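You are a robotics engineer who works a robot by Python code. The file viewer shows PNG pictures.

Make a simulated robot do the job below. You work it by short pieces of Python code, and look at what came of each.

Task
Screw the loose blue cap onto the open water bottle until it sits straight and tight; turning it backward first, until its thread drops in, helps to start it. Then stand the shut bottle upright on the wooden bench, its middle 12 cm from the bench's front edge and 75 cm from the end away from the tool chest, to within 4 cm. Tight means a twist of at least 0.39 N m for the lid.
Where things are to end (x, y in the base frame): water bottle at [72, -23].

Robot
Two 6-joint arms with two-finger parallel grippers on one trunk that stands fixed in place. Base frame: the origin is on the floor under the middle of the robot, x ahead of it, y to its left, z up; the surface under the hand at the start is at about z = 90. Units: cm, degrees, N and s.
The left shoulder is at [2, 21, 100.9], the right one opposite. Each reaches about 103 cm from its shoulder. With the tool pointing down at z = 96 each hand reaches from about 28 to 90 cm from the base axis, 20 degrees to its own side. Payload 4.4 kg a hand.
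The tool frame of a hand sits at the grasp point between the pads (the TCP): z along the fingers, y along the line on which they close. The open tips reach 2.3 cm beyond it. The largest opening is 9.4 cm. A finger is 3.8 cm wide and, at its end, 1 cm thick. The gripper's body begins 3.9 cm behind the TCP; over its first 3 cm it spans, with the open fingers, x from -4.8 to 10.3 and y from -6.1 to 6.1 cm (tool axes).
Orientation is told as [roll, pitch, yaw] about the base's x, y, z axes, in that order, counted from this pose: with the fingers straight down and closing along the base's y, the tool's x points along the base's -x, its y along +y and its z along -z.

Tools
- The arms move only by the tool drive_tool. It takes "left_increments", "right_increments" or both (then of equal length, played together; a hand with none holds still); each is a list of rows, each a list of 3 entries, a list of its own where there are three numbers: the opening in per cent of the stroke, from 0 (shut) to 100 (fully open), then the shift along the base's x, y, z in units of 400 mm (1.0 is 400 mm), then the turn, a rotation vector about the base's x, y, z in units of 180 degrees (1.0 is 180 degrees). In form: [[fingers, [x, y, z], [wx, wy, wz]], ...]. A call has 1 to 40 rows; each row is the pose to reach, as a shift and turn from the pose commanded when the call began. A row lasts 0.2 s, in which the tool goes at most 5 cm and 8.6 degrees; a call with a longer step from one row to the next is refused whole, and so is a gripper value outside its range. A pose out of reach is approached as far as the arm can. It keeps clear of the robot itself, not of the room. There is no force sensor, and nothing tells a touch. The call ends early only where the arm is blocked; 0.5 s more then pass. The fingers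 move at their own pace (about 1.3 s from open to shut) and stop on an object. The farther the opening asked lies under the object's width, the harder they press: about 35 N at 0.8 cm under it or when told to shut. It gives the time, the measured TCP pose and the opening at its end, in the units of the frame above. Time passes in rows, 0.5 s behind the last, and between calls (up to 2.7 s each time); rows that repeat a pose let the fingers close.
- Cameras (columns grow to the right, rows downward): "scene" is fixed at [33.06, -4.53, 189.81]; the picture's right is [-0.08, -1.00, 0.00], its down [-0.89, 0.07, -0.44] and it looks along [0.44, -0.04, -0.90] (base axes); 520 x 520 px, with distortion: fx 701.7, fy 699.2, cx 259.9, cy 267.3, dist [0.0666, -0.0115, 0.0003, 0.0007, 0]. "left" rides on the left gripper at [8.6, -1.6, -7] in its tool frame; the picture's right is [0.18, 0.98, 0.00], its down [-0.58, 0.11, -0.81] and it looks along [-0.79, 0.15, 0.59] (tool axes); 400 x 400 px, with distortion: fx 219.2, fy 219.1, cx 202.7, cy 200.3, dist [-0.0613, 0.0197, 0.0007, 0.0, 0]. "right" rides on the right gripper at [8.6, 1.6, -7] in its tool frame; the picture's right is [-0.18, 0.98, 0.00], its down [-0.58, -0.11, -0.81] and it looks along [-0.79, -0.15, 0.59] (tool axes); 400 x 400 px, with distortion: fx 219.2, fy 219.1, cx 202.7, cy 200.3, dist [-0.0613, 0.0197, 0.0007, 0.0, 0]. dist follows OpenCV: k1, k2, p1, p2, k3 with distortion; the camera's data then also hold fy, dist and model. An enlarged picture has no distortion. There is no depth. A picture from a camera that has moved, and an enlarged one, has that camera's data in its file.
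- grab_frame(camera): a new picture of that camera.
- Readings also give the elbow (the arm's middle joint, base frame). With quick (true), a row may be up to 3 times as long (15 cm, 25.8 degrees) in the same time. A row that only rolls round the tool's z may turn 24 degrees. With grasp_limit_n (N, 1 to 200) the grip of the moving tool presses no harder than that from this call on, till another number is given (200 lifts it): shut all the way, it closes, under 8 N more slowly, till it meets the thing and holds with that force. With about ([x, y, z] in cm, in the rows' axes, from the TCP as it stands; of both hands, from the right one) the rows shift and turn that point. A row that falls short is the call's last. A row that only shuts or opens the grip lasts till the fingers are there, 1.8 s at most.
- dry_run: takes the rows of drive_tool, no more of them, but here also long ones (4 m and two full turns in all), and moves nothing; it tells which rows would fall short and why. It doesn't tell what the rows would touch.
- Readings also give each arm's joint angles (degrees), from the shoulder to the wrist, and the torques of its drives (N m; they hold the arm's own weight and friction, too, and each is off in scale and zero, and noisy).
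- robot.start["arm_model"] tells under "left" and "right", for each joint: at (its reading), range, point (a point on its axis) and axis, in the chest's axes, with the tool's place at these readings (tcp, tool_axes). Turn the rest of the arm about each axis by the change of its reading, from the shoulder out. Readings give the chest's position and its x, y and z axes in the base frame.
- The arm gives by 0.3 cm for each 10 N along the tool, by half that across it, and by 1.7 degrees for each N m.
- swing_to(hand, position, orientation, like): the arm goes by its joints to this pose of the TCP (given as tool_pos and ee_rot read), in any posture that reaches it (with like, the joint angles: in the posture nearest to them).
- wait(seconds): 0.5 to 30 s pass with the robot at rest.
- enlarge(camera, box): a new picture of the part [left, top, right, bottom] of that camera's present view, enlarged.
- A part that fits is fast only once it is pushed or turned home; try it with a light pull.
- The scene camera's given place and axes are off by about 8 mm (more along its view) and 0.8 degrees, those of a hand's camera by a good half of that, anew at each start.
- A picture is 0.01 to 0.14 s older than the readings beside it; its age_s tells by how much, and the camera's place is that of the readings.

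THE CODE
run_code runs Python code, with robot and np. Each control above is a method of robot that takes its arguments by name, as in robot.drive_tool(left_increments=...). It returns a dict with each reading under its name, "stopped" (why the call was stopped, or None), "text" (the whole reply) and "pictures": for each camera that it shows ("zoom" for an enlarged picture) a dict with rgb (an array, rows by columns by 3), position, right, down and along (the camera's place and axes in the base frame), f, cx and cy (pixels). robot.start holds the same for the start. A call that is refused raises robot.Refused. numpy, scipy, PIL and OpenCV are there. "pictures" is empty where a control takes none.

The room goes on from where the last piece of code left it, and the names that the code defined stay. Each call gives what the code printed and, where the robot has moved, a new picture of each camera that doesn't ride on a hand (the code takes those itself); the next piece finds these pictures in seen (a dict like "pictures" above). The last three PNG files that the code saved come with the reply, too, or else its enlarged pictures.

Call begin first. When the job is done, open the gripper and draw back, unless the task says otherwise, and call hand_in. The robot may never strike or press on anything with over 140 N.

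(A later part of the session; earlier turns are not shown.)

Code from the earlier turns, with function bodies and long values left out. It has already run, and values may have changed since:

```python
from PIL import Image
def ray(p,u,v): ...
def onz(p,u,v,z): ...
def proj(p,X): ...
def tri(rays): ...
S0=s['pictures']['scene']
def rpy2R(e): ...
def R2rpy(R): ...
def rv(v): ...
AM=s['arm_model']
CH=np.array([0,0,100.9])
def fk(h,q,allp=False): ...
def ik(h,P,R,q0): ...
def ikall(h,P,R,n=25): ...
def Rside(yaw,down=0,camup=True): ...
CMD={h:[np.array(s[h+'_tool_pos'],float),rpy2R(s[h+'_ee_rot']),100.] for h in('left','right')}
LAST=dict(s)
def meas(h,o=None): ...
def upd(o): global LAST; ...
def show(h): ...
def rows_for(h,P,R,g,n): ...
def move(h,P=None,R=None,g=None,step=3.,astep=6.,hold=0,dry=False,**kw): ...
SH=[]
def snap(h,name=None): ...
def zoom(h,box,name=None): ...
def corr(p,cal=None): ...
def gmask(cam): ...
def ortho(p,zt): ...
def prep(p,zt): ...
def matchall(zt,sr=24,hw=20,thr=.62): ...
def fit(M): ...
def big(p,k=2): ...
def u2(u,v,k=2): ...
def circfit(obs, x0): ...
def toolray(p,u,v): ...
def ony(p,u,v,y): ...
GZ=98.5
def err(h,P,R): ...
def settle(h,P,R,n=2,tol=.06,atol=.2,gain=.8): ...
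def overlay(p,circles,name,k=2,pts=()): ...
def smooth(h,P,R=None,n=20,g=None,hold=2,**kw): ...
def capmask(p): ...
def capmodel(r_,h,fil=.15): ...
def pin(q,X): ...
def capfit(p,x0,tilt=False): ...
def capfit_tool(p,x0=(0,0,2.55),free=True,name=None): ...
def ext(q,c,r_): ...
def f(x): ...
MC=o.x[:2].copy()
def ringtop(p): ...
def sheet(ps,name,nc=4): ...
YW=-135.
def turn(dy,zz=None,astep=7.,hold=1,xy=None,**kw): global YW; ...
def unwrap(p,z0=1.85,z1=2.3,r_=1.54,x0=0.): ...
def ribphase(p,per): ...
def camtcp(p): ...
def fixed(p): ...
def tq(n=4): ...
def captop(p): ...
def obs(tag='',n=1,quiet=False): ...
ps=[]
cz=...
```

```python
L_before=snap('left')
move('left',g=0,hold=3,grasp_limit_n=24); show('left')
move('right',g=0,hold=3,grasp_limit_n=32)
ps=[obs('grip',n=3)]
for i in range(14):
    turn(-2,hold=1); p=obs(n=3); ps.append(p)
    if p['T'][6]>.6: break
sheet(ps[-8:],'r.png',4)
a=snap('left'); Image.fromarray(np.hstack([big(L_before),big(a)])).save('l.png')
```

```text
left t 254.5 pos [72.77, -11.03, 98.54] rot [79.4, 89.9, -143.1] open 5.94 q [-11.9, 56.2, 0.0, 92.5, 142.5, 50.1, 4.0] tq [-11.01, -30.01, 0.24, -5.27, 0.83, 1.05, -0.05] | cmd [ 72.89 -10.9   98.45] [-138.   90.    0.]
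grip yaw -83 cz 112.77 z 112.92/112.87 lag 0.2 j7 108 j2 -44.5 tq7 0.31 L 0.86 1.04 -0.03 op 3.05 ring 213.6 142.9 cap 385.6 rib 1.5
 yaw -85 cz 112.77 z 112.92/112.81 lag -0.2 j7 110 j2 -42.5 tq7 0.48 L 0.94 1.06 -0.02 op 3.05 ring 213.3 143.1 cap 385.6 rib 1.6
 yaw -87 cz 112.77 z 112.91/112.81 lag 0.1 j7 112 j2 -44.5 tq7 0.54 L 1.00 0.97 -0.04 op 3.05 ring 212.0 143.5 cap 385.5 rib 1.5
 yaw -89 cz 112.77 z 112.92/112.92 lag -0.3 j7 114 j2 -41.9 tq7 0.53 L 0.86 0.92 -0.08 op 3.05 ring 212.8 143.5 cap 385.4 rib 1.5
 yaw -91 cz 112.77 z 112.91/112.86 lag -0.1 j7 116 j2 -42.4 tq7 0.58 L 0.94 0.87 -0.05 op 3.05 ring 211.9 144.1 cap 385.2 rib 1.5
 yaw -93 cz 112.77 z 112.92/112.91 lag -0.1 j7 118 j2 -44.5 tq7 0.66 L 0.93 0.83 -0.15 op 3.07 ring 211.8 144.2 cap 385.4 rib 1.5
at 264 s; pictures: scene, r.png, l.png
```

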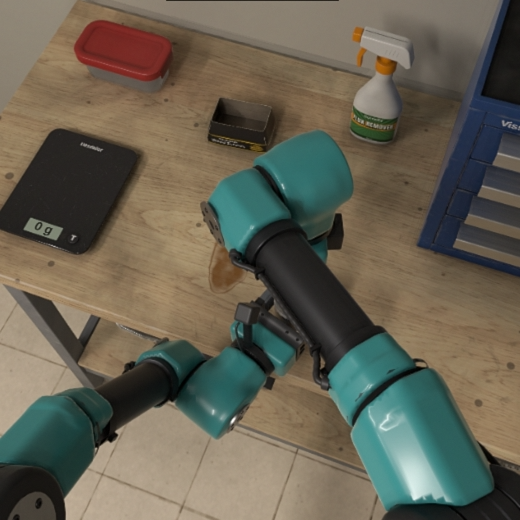

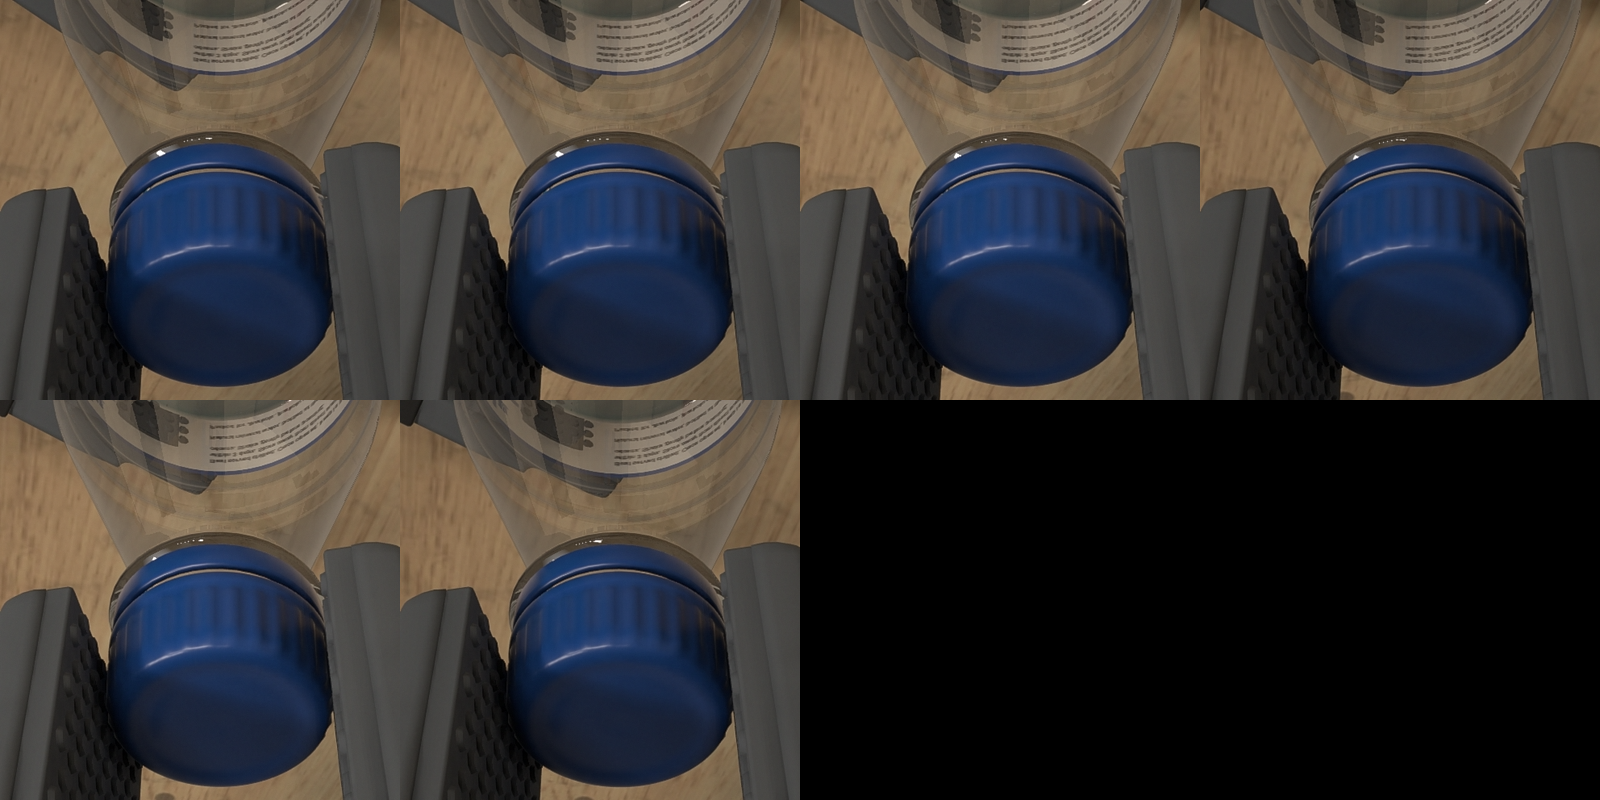

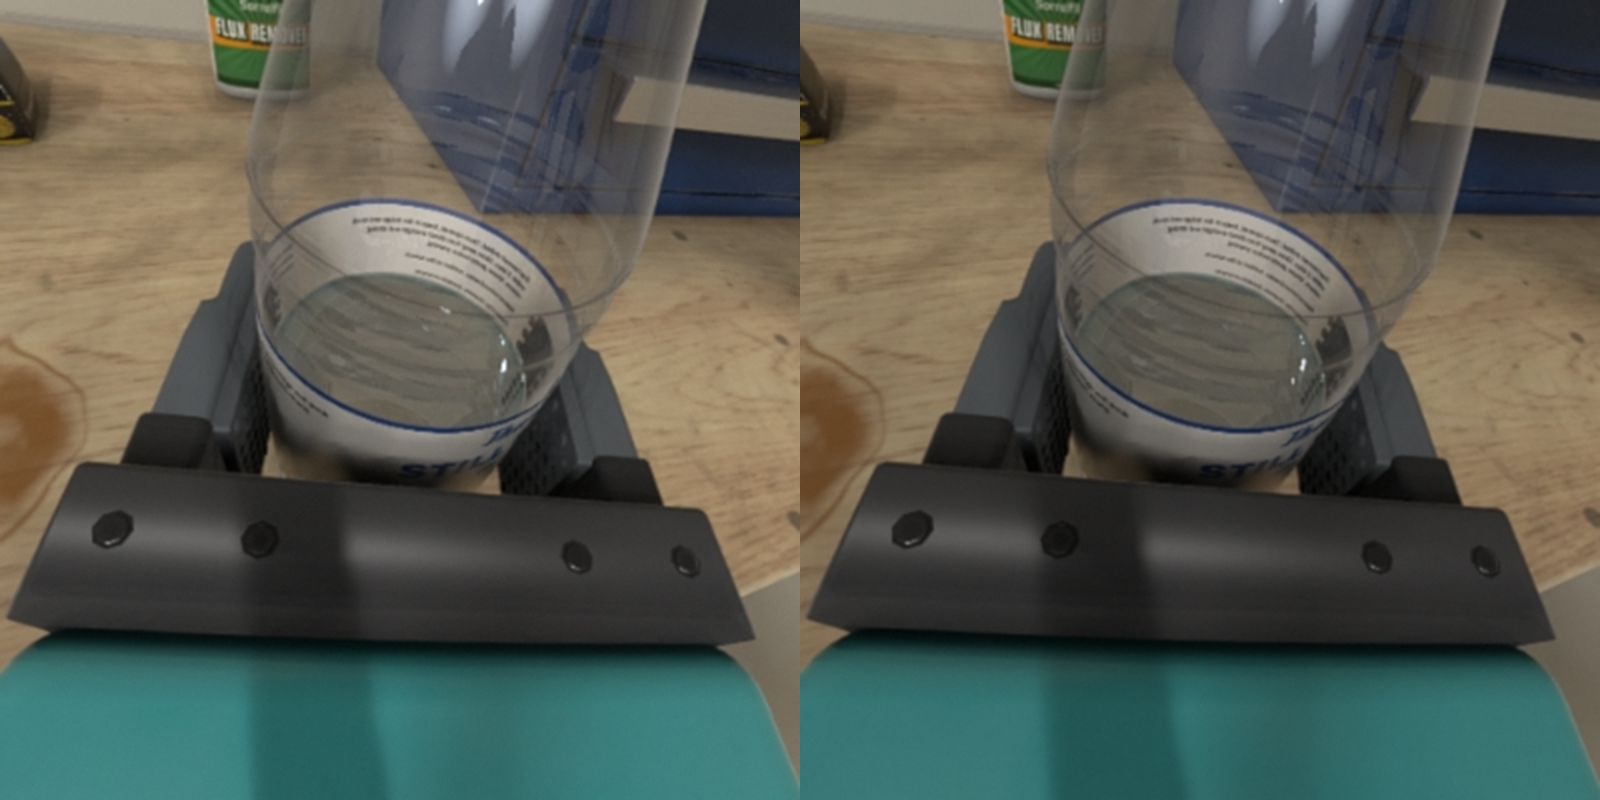

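```python
T1=tq(10); print('loaded',T1, LAST['right_joint angles'],LAST['right_ee_rot'])
turn(-2,hold=1); p=obs(n=3); T2=tq(8); print('loaded+2',T2, LAST['right_joint angles'],LAST['right_ee_rot'])
for i in range(3):
    turn(1,hold=1); p=obs('unload',n=3); print(LAST['right_joint angles'][6])
    if p['T'][6]<.2: break
move('right',g=65,hold=2); T0=tq(8); print('free',T0, LAST['right_joint angles'],LAST['right_ee_rot']); p=obs('open')
Image.fromarray(big(p)).save('r.png')
```

```text
loaded [-12.34 -44.33  -1.97 -10.64  -0.83  -0.19   0.65 -11.63 -29.3    0.19  -4.96   0.95   0.85  -0.14] [-20.5, 45.2, 0.0, 63.0, -19.0, 79.6, 118.2] [0.0, 0.1, -93.0]
 yaw -95 cz 112.77 z 112.91/112.91 lag -0.1 j7 120 j2 -44.6 tq7 0.71 L 1.04 0.82 -0.13 op 3.07 ring 211.8 144.6 cap 385.5 rib 1.2
loaded+2 [-12.03 -44.35  -1.92 -10.69  -0.99  -0.15   0.68 -11.17 -29.35   0.2   -5.04   1.06   0.86  -0.12] [-20.5, 45.2, 0.0, 63.0, -19.0, 79.6, 120.1] [0.0, 0.1, -94.9]
unload yaw -94 cz 112.77 z 112.84/112.92 lag 0.2 j7 120 j2 -43.8 tq7 0.38 L 0.58 0.86 -0.23 op 3.07 ring 212.0 144.6 cap 385.5 rib 1.0
119.5
unload yaw -93 cz 112.77 z 112.84/112.92 lag 0.7 j7 119 j2 -44.7 tq7 0.17 L 0.48 0.94 -0.18 op 3.07 ring 211.7 144.7 cap 385.6 rib 1.0
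119.0
free [-11.89 -44.68  -1.87 -10.62  -1.27  -0.05  -0.03 -10.9  -29.98   0.16  -5.25   0.74   1.09  -0.04] [-20.6, 45.4, 0.0, 62.7, -19.1, 79.9, 118.5] [-0.1, -0.1, -93.1]
open yaw -93 cz 112.77 z 112.84/112.92 lag 0.1 j7 118 j2 -45.2 tq7 -0.07 L 0.73 1.08 -0.04 op 6.15 ring 211.8 150.1 cap 389.0 rib 1.1
at 282 s; pictures: scene, r.png
```

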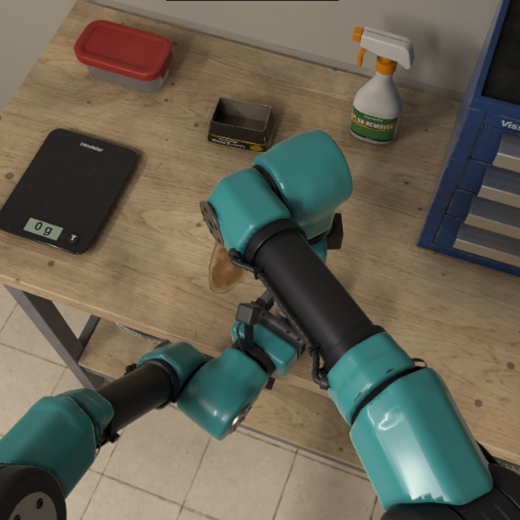

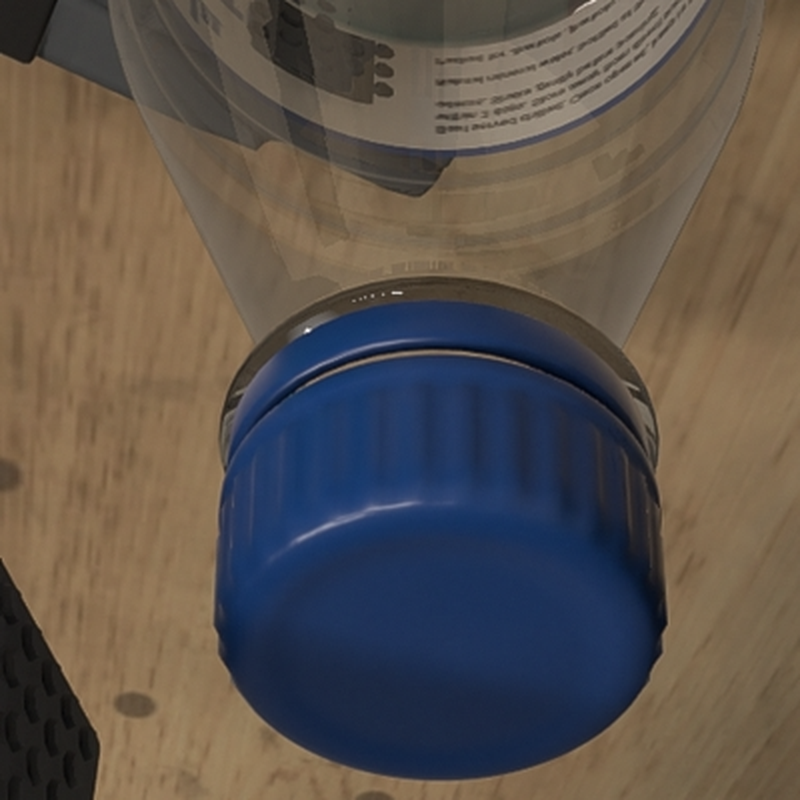

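```python
def jac(h,q,Pref):
    m=AM[h]; R=np.eye(3); t=np.zeros(3); J=[]
    for i in range(7):
        p=np.array(m['point'][i]); a=np.array(m['axis'][i])
        if np.linalg.norm(a)<.5: J.append(np.zeros(6)); continue
        a=a/np.linalg.norm(a); aw=R@a; pw=R@p+t+CH
        J.append(np.r_[np.cross(aw,(Pref-pw)/100),aw])
        Ri=rv(a*(q[i]-m['at'][i])); t=t+R@(p-Ri@p); R=R@Ri
    return np.array(J)
Pref=np.r_[MC,111.]
JJ=np.vstack([jac('right',LAST['right_joint angles'],Pref),-jac('left',LAST['left_joint angles'],Pref)])
dT=(T1+T2)/2-T0; sg=np.array([.3,.5,1,.3,.06,.06,.03]*2)
use=[0,1,3,4,5,7,8,10,11,12,13]
A=JJ[use]/sg[use,None]; w=np.linalg.lstsq(A,dT[use]/sg[use],rcond=None)[0]; print('wrench without j7',w,'sd',np.sqrt(np.diag(np.linalg.inv(A.T@A))),'j7',dT[6])
move('right',g=80,hold=1)
turn(0,114.5,hold=1); ps=[]
for y in (-130,-50,30,110,185):
    turn(y-YW,astep=8,hold=2); ps.append(zoom('right',[155,80,250,175]))
sheet(ps,'r.png',3)
```

```text
wrench without j7 [-0.19  1.52  0.17  0.   -0.04 -0.54] sd [0.25 0.2  0.39 0.05 0.06 0.09] j7 0.695125
at 295 s; pictures: scene, r.png
```

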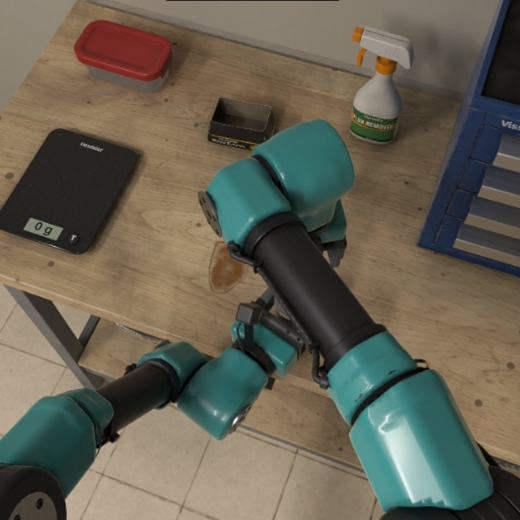

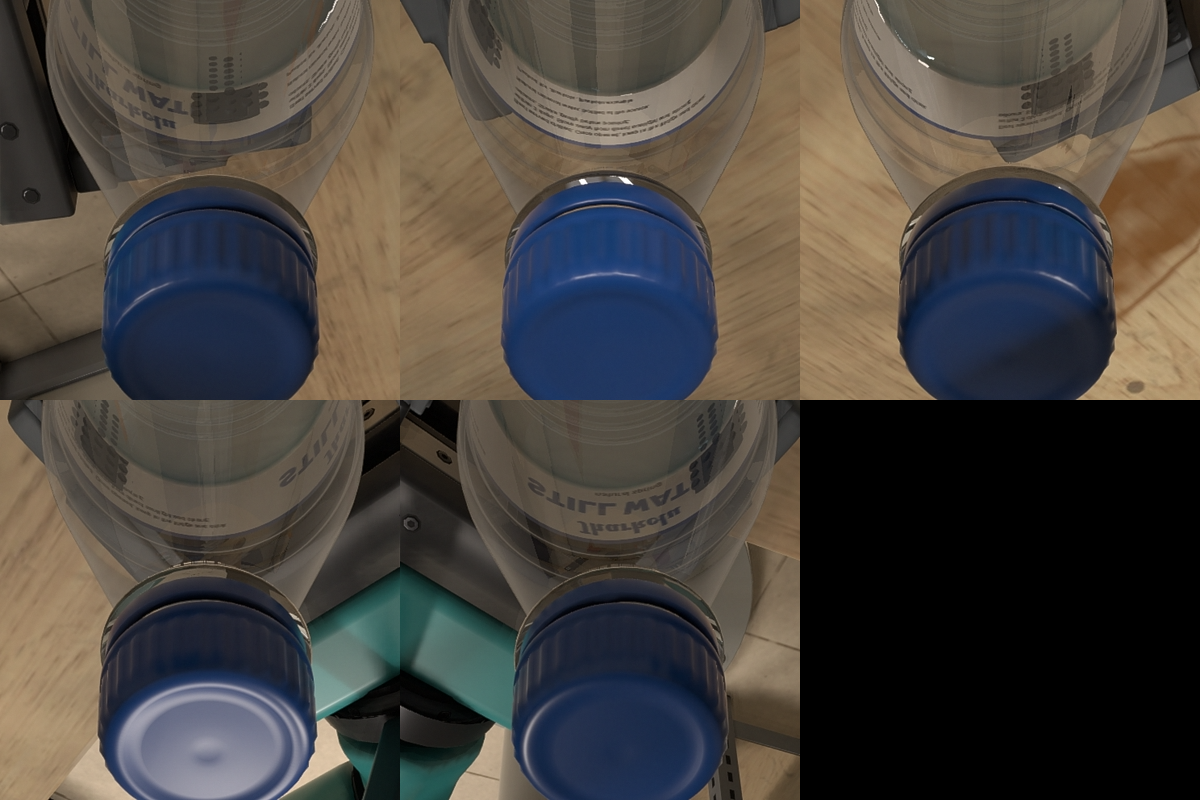

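```python
turn(0,121,hold=0)
move('right',g=100); turn(20-YW,astep=8)
smooth('right',[54,-34,130],rpy2R([0,0,20]),n=14); show('right')
TG=np.array([71.8,-23.2]); Rg2=Rside(-48); dz2=Rg2[:,2]
PT=np.r_[TG,GZ]-dz2*.18
print(move('left',PT+[0,0,2],Rg2,dry=True))
smooth('left',CMD['left'][0]+[0,0,2],n=6,hold=1); show('left')
smooth('left',PT+[0,0,2],Rg2,n=16); show('left')
smooth('left',PT+[0,0,.35],Rg2,n=6); print(err('left',PT,Rg2),LAST['left_joint torques'])
for dzz in (.15,0.03,-.07,-.15):
    move('left',PT+[0,0,dzz],Rg2,hold=2); T=tq(2); print(dzz,err('left',PT,Rg2),T[7:])
    if T[12]<1.1: break
snap('left','l.png'); snap('right','r.png');
```

```text
right t 304.3 pos [54.29, -34.12, 130.13] rot [0.0, -0.1, 19.8] open 9.34 q [-11.4, 13.0, 0.0, 80.8, -19.7, 90.1, -7.8] tq [-6.39, -24.54, -1.51, -10.21, -1.34, -0.08, 0.0] | cmd [ 54. -34. 130.] [ 0.  0. 20.]
every row is in reach
left t 305.9 pos [72.93, -10.89, 100.45] rot [63.4, 89.9, -158.6] open 5.95 q [-12.6, 54.4, 0.0, 92.7, 143.1, 48.6, 4.4] tq [-11.61, -31.99, 0.32, -6.19, 1.0, 1.56, -0.13] | cmd [ 72.89 -10.9  100.45] [-138.   90.    0.]
left t 309.6 pos [71.47, -23.1, 100.51] rot [16.7, 89.9, 148.5] open 5.95 q [-21.5, 60.7, 0.0, 83.5, 144.1, 43.8, 7.1] tq [-11.52, -33.59, 0.03, -7.13, 1.03, 1.51, -0.03] | cmd [ 71.68 -23.07 100.5 ] [-132.   90.    0.]
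(array([-0.01, -0.01, -0.24]), array([-0.03, -0.1 ,  0.3 ])) [-11.68, -33.96, -0.04, -7.12, 0.96, 1.44, -0.05]
0.15 (array([-0.01,  0.02, -0.18]), array([-0.07, -0.19,  0.2 ])) [-11.45 -33.95   0.11  -7.32   1.04   1.57  -0.08]
0.03 (array([ 0.1 , -0.03,  0.14]), array([-0.07, -0.19,  0.1 ])) [-11.59 -33.95   0.02  -7.23   1.05   1.56  -0.07]
-0.07 (array([ 0.1 , -0.03,  0.13]), array([-0.07, -0.19,  0.2 ])) [-11.63 -33.95   0.46  -7.21   1.02   1.5   -0.06]
-0.15 (array([ 0.06,  0.01, -0.02]), array([-0.09, -0.18,  0.2 ])) [-11.04 -32.62   0.23  -6.62   0.88   1.23  -0.01]
at 316 s; pictures: scene, l.png, r.png
```

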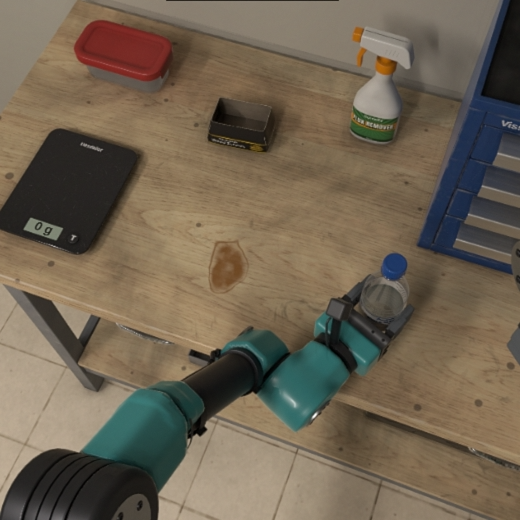

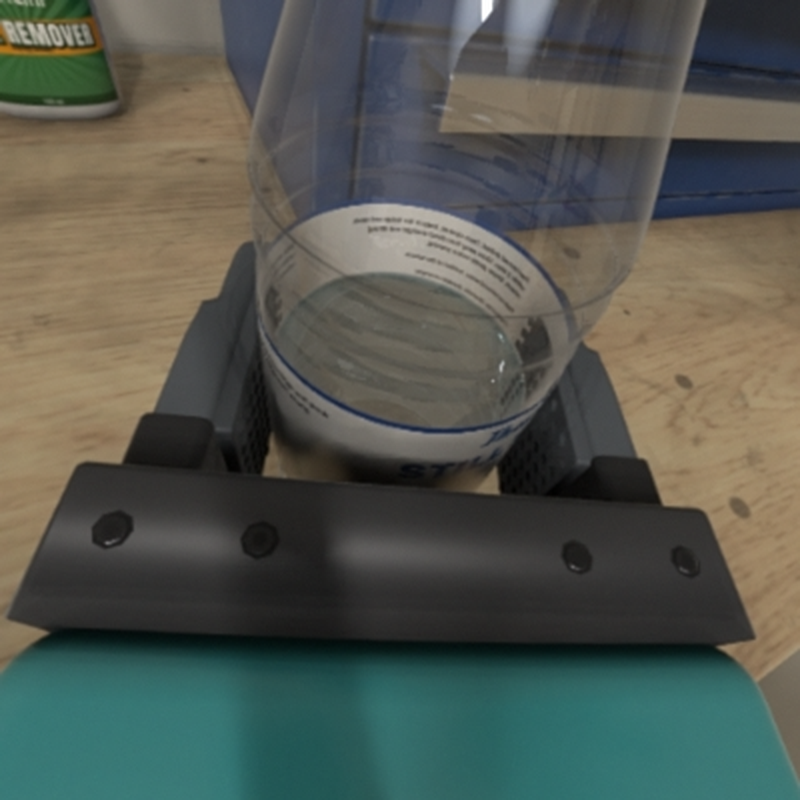

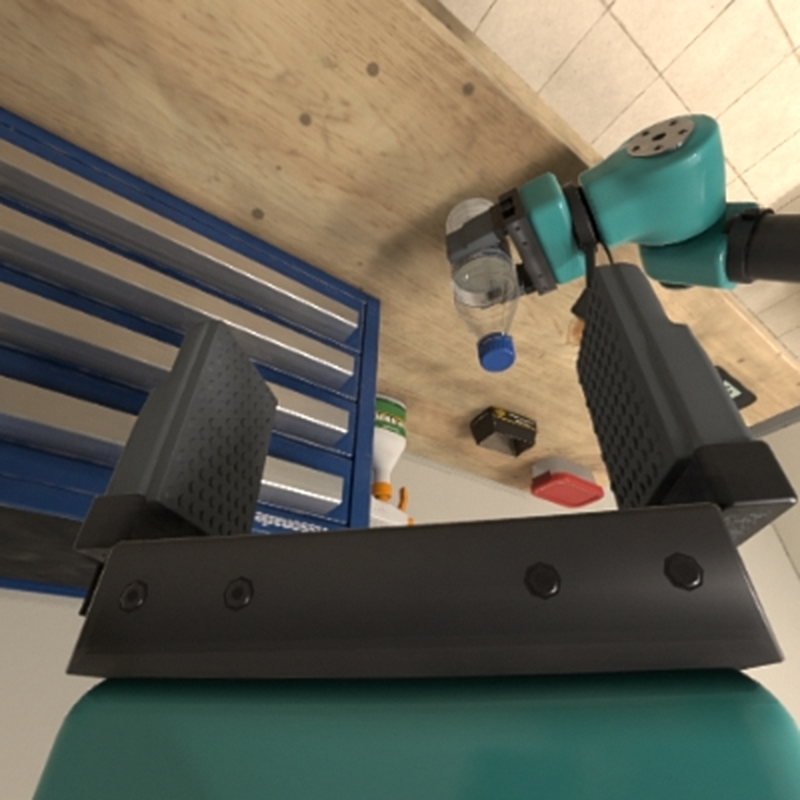

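```python
move('left',PT+[0,0,-.21],Rg2,hold=2); print(tq(2)[7:])
move('left',g=72,hold=2); move('left',g=100,hold=2); show('left')
snap('left','l0.png')
smooth('left',CMD['left'][0]-dz2*11+[0,0,.5],n=14); show('left')
smooth('left',[56,-2,110],n=12); show('left')
upd(robot.wait(seconds=2))
snap('left','l.png'); ZS=zoom('scene',[335,240,435,340]); overlay(ZS,[(72,-23,90,3.2),(72,-23,111.3,1.55)],'z.png')
```

```text
[ -9.66 -30.38   0.03  -5.38   0.88   0.69  -0.1 ]
left t 319.6 pos [71.63, -23.12, 98.36] rot [12.6, 89.8, 144.5] open 9.4 q [-20.8, 62.7, 0.0, 83.3, 144.3, 45.3, 6.1] tq [-11.05, -32.03, 0.07, -6.4, 0.83, 1.08, -0.03] | cmd [ 71.68 -23.07  98.29] [-132.   90.    0.]
left t 322.9 pos [64.27, -14.74, 98.76] rot [10.6, 89.8, 142.5] open 9.4 q [-16.1, 53.5, 0.0, 103.9, 144.1, 55.9, -0.1] tq [-10.29, -27.49, 0.18, -4.5, 0.56, 1.0, 0.01] | cmd [ 64.32 -14.89  98.79] [-132.   90.    0.]
left t 325.8 pos [56.06, -1.96, 110.04] rot [12.3, 89.8, 144.2] open 9.4 q [-9.8, 30.1, 0.0, 121.6, 134.3, 53.3, 7.0] tq [-7.93, -19.66, 0.22, -4.43, 0.74, 1.11, -0.02] | cmd [ 56.  -2. 110.] [-132.   90.    0.]
at 328 s; pictures: scene, l0.png, l.png, z.png
```

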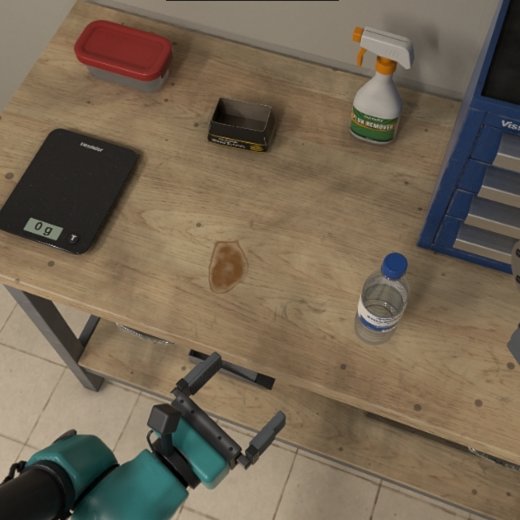

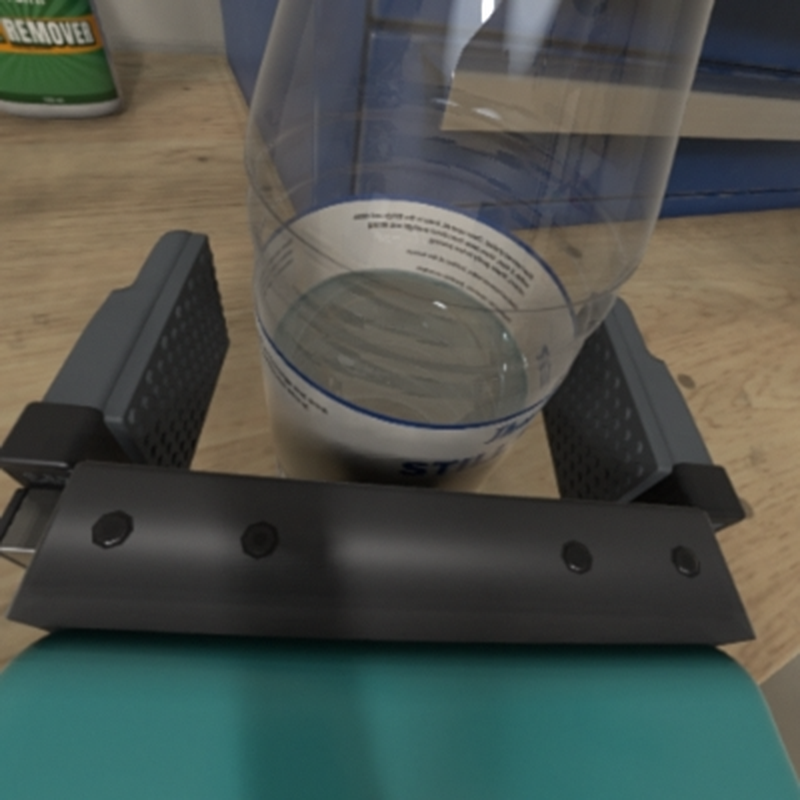

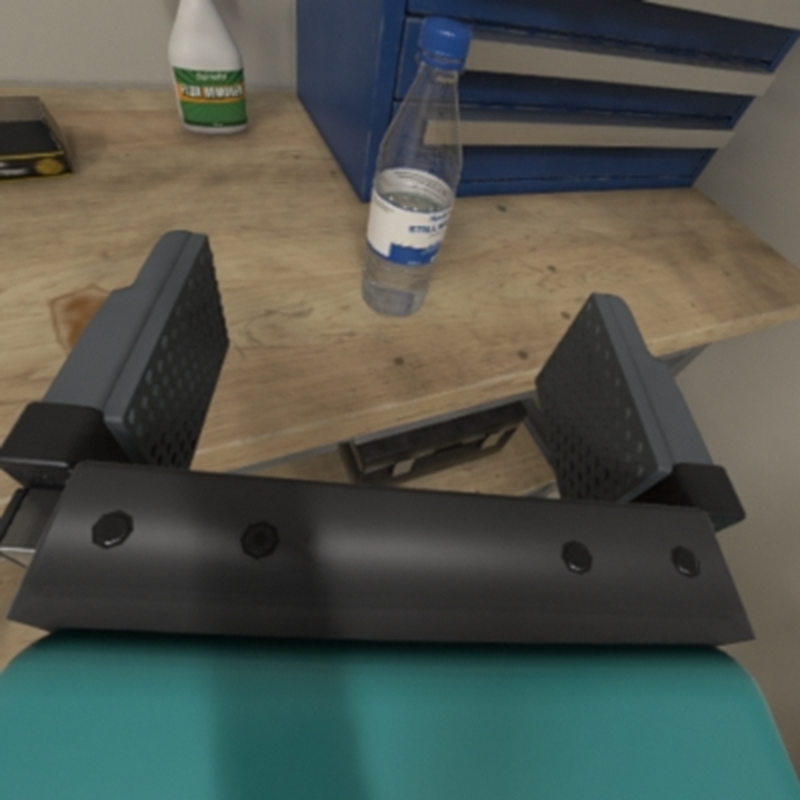

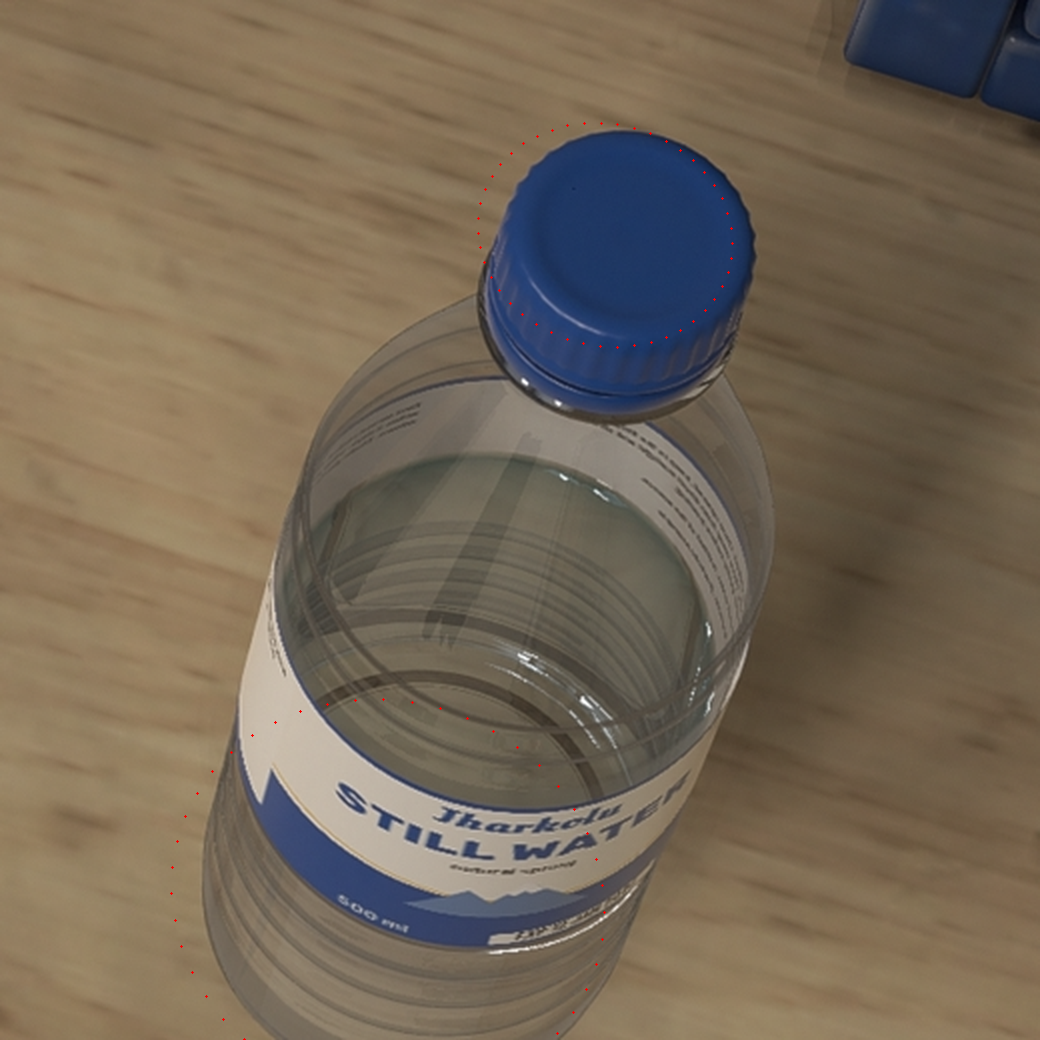

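```python
Bf=onz(corr(ZS),*u2(627,238),111.3)[:2]; print('bottle',Bf)
c2=corr(SH[2]); E=np.array([onz(c2,*u2(*uv),90)[:2] for uv in [(10,190),(300,186),(600,186),(780,191)]])
d=E[-1]-E[0]; d/=np.linalg.norm(d); nrm=np.array([d[1],-d[0]])
end=np.array([onz(c2,*u2(*uv),90)[:2] for uv in [(795,203),(690,355)]])
print('from front edge',((Bf-E)@nrm),'from far end',((end-Bf)@d))
zoom('left',[195,0,250,55],'l.png'); show('left'); show('right')
b=snap('scene'); Image.fromarray(np.hstack([S0['rgb'],b['rgb']])).save('s.png')
```

```text
bottle [ 71.92 -23.26]
from front edge [12.62 12.45 12.66 12.62] from far end [74.91 76.1 ]
left t 327.8 pos [56.07, -1.98, 110.02] rot [12.6, 89.7, 144.4] open 9.4 q [-9.8, 30.1, 0.0, 121.6, 134.3, 53.3, 6.9] tq [-7.93, -20.05, 0.11, -4.62, 0.74, 1.04, -0.07] | cmd [ 56.  -2. 110.] [-132.   90.    0.]
right t 327.8 pos [54.3, -34.1, 130.13] rot [0.0, -0.1, 19.8] open 9.34 q [-11.4, 13.0, 0.0, 80.8, -19.7, 90.1, -7.8] tq [-6.62, -25.01, -2.27, -9.53, -1.29, -0.05, 0.02] | cmd [ 54. -34. 130.] [ 0.  0. 20.]
at 328 s; pictures: l.png, s.png
```

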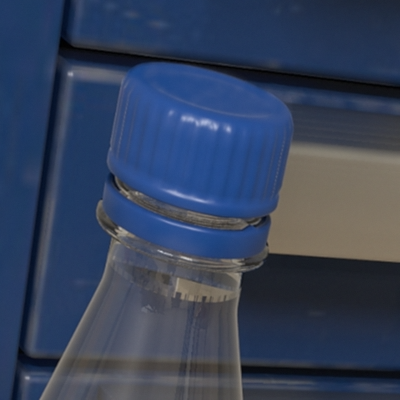

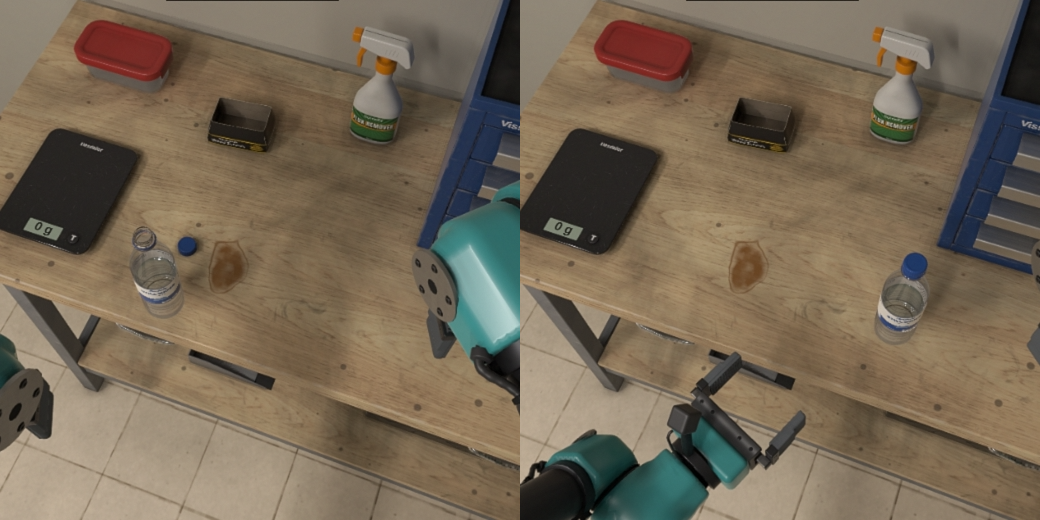

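```python
print([np.round(R2rpy(p['R'])[2]) for p in ps])
cr=[np.array(Image.fromarray(p['rgb'][160:230,185:235]).resize((300,420),Image.BICUBIC)) for p in ps]
cr=[np.clip(c.astype('f4')*(110/c.mean()),0,255).astype('u1') for c in cr]
im=np.hstack(cr)
for y in range(0,420,60): im[y,::4]=(255,0,0)
Image.fromarray(im).save('g.png')
```

```text
[np.float64(-130.0), np.float64(-50.0), np.float64(30.0), np.float64(110.0), np.float64(-175.0)]
at 328 s; pictures: g.png
```

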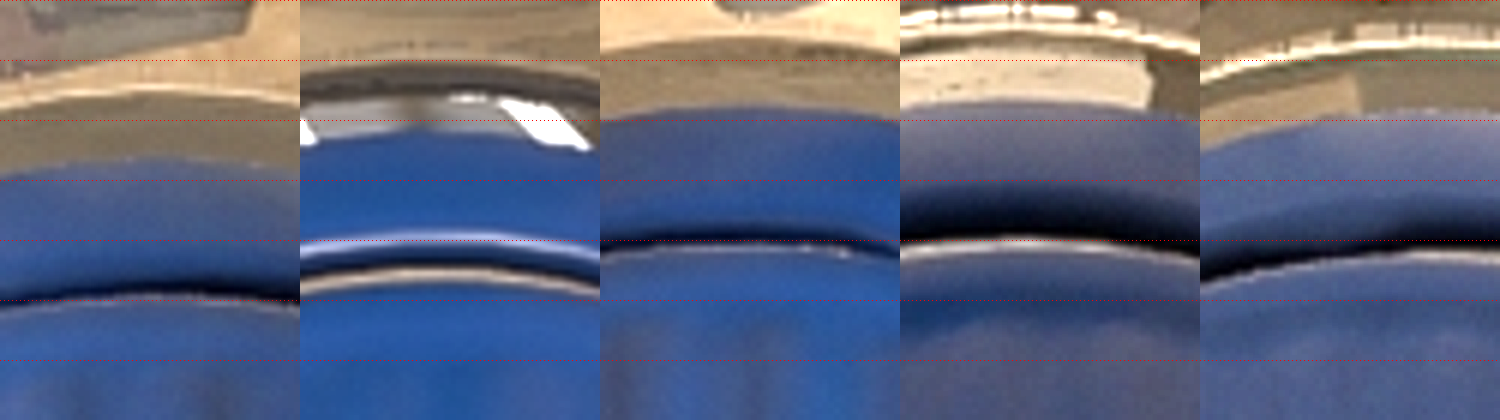

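Request:
hand_in()

```text
Handed in.
```

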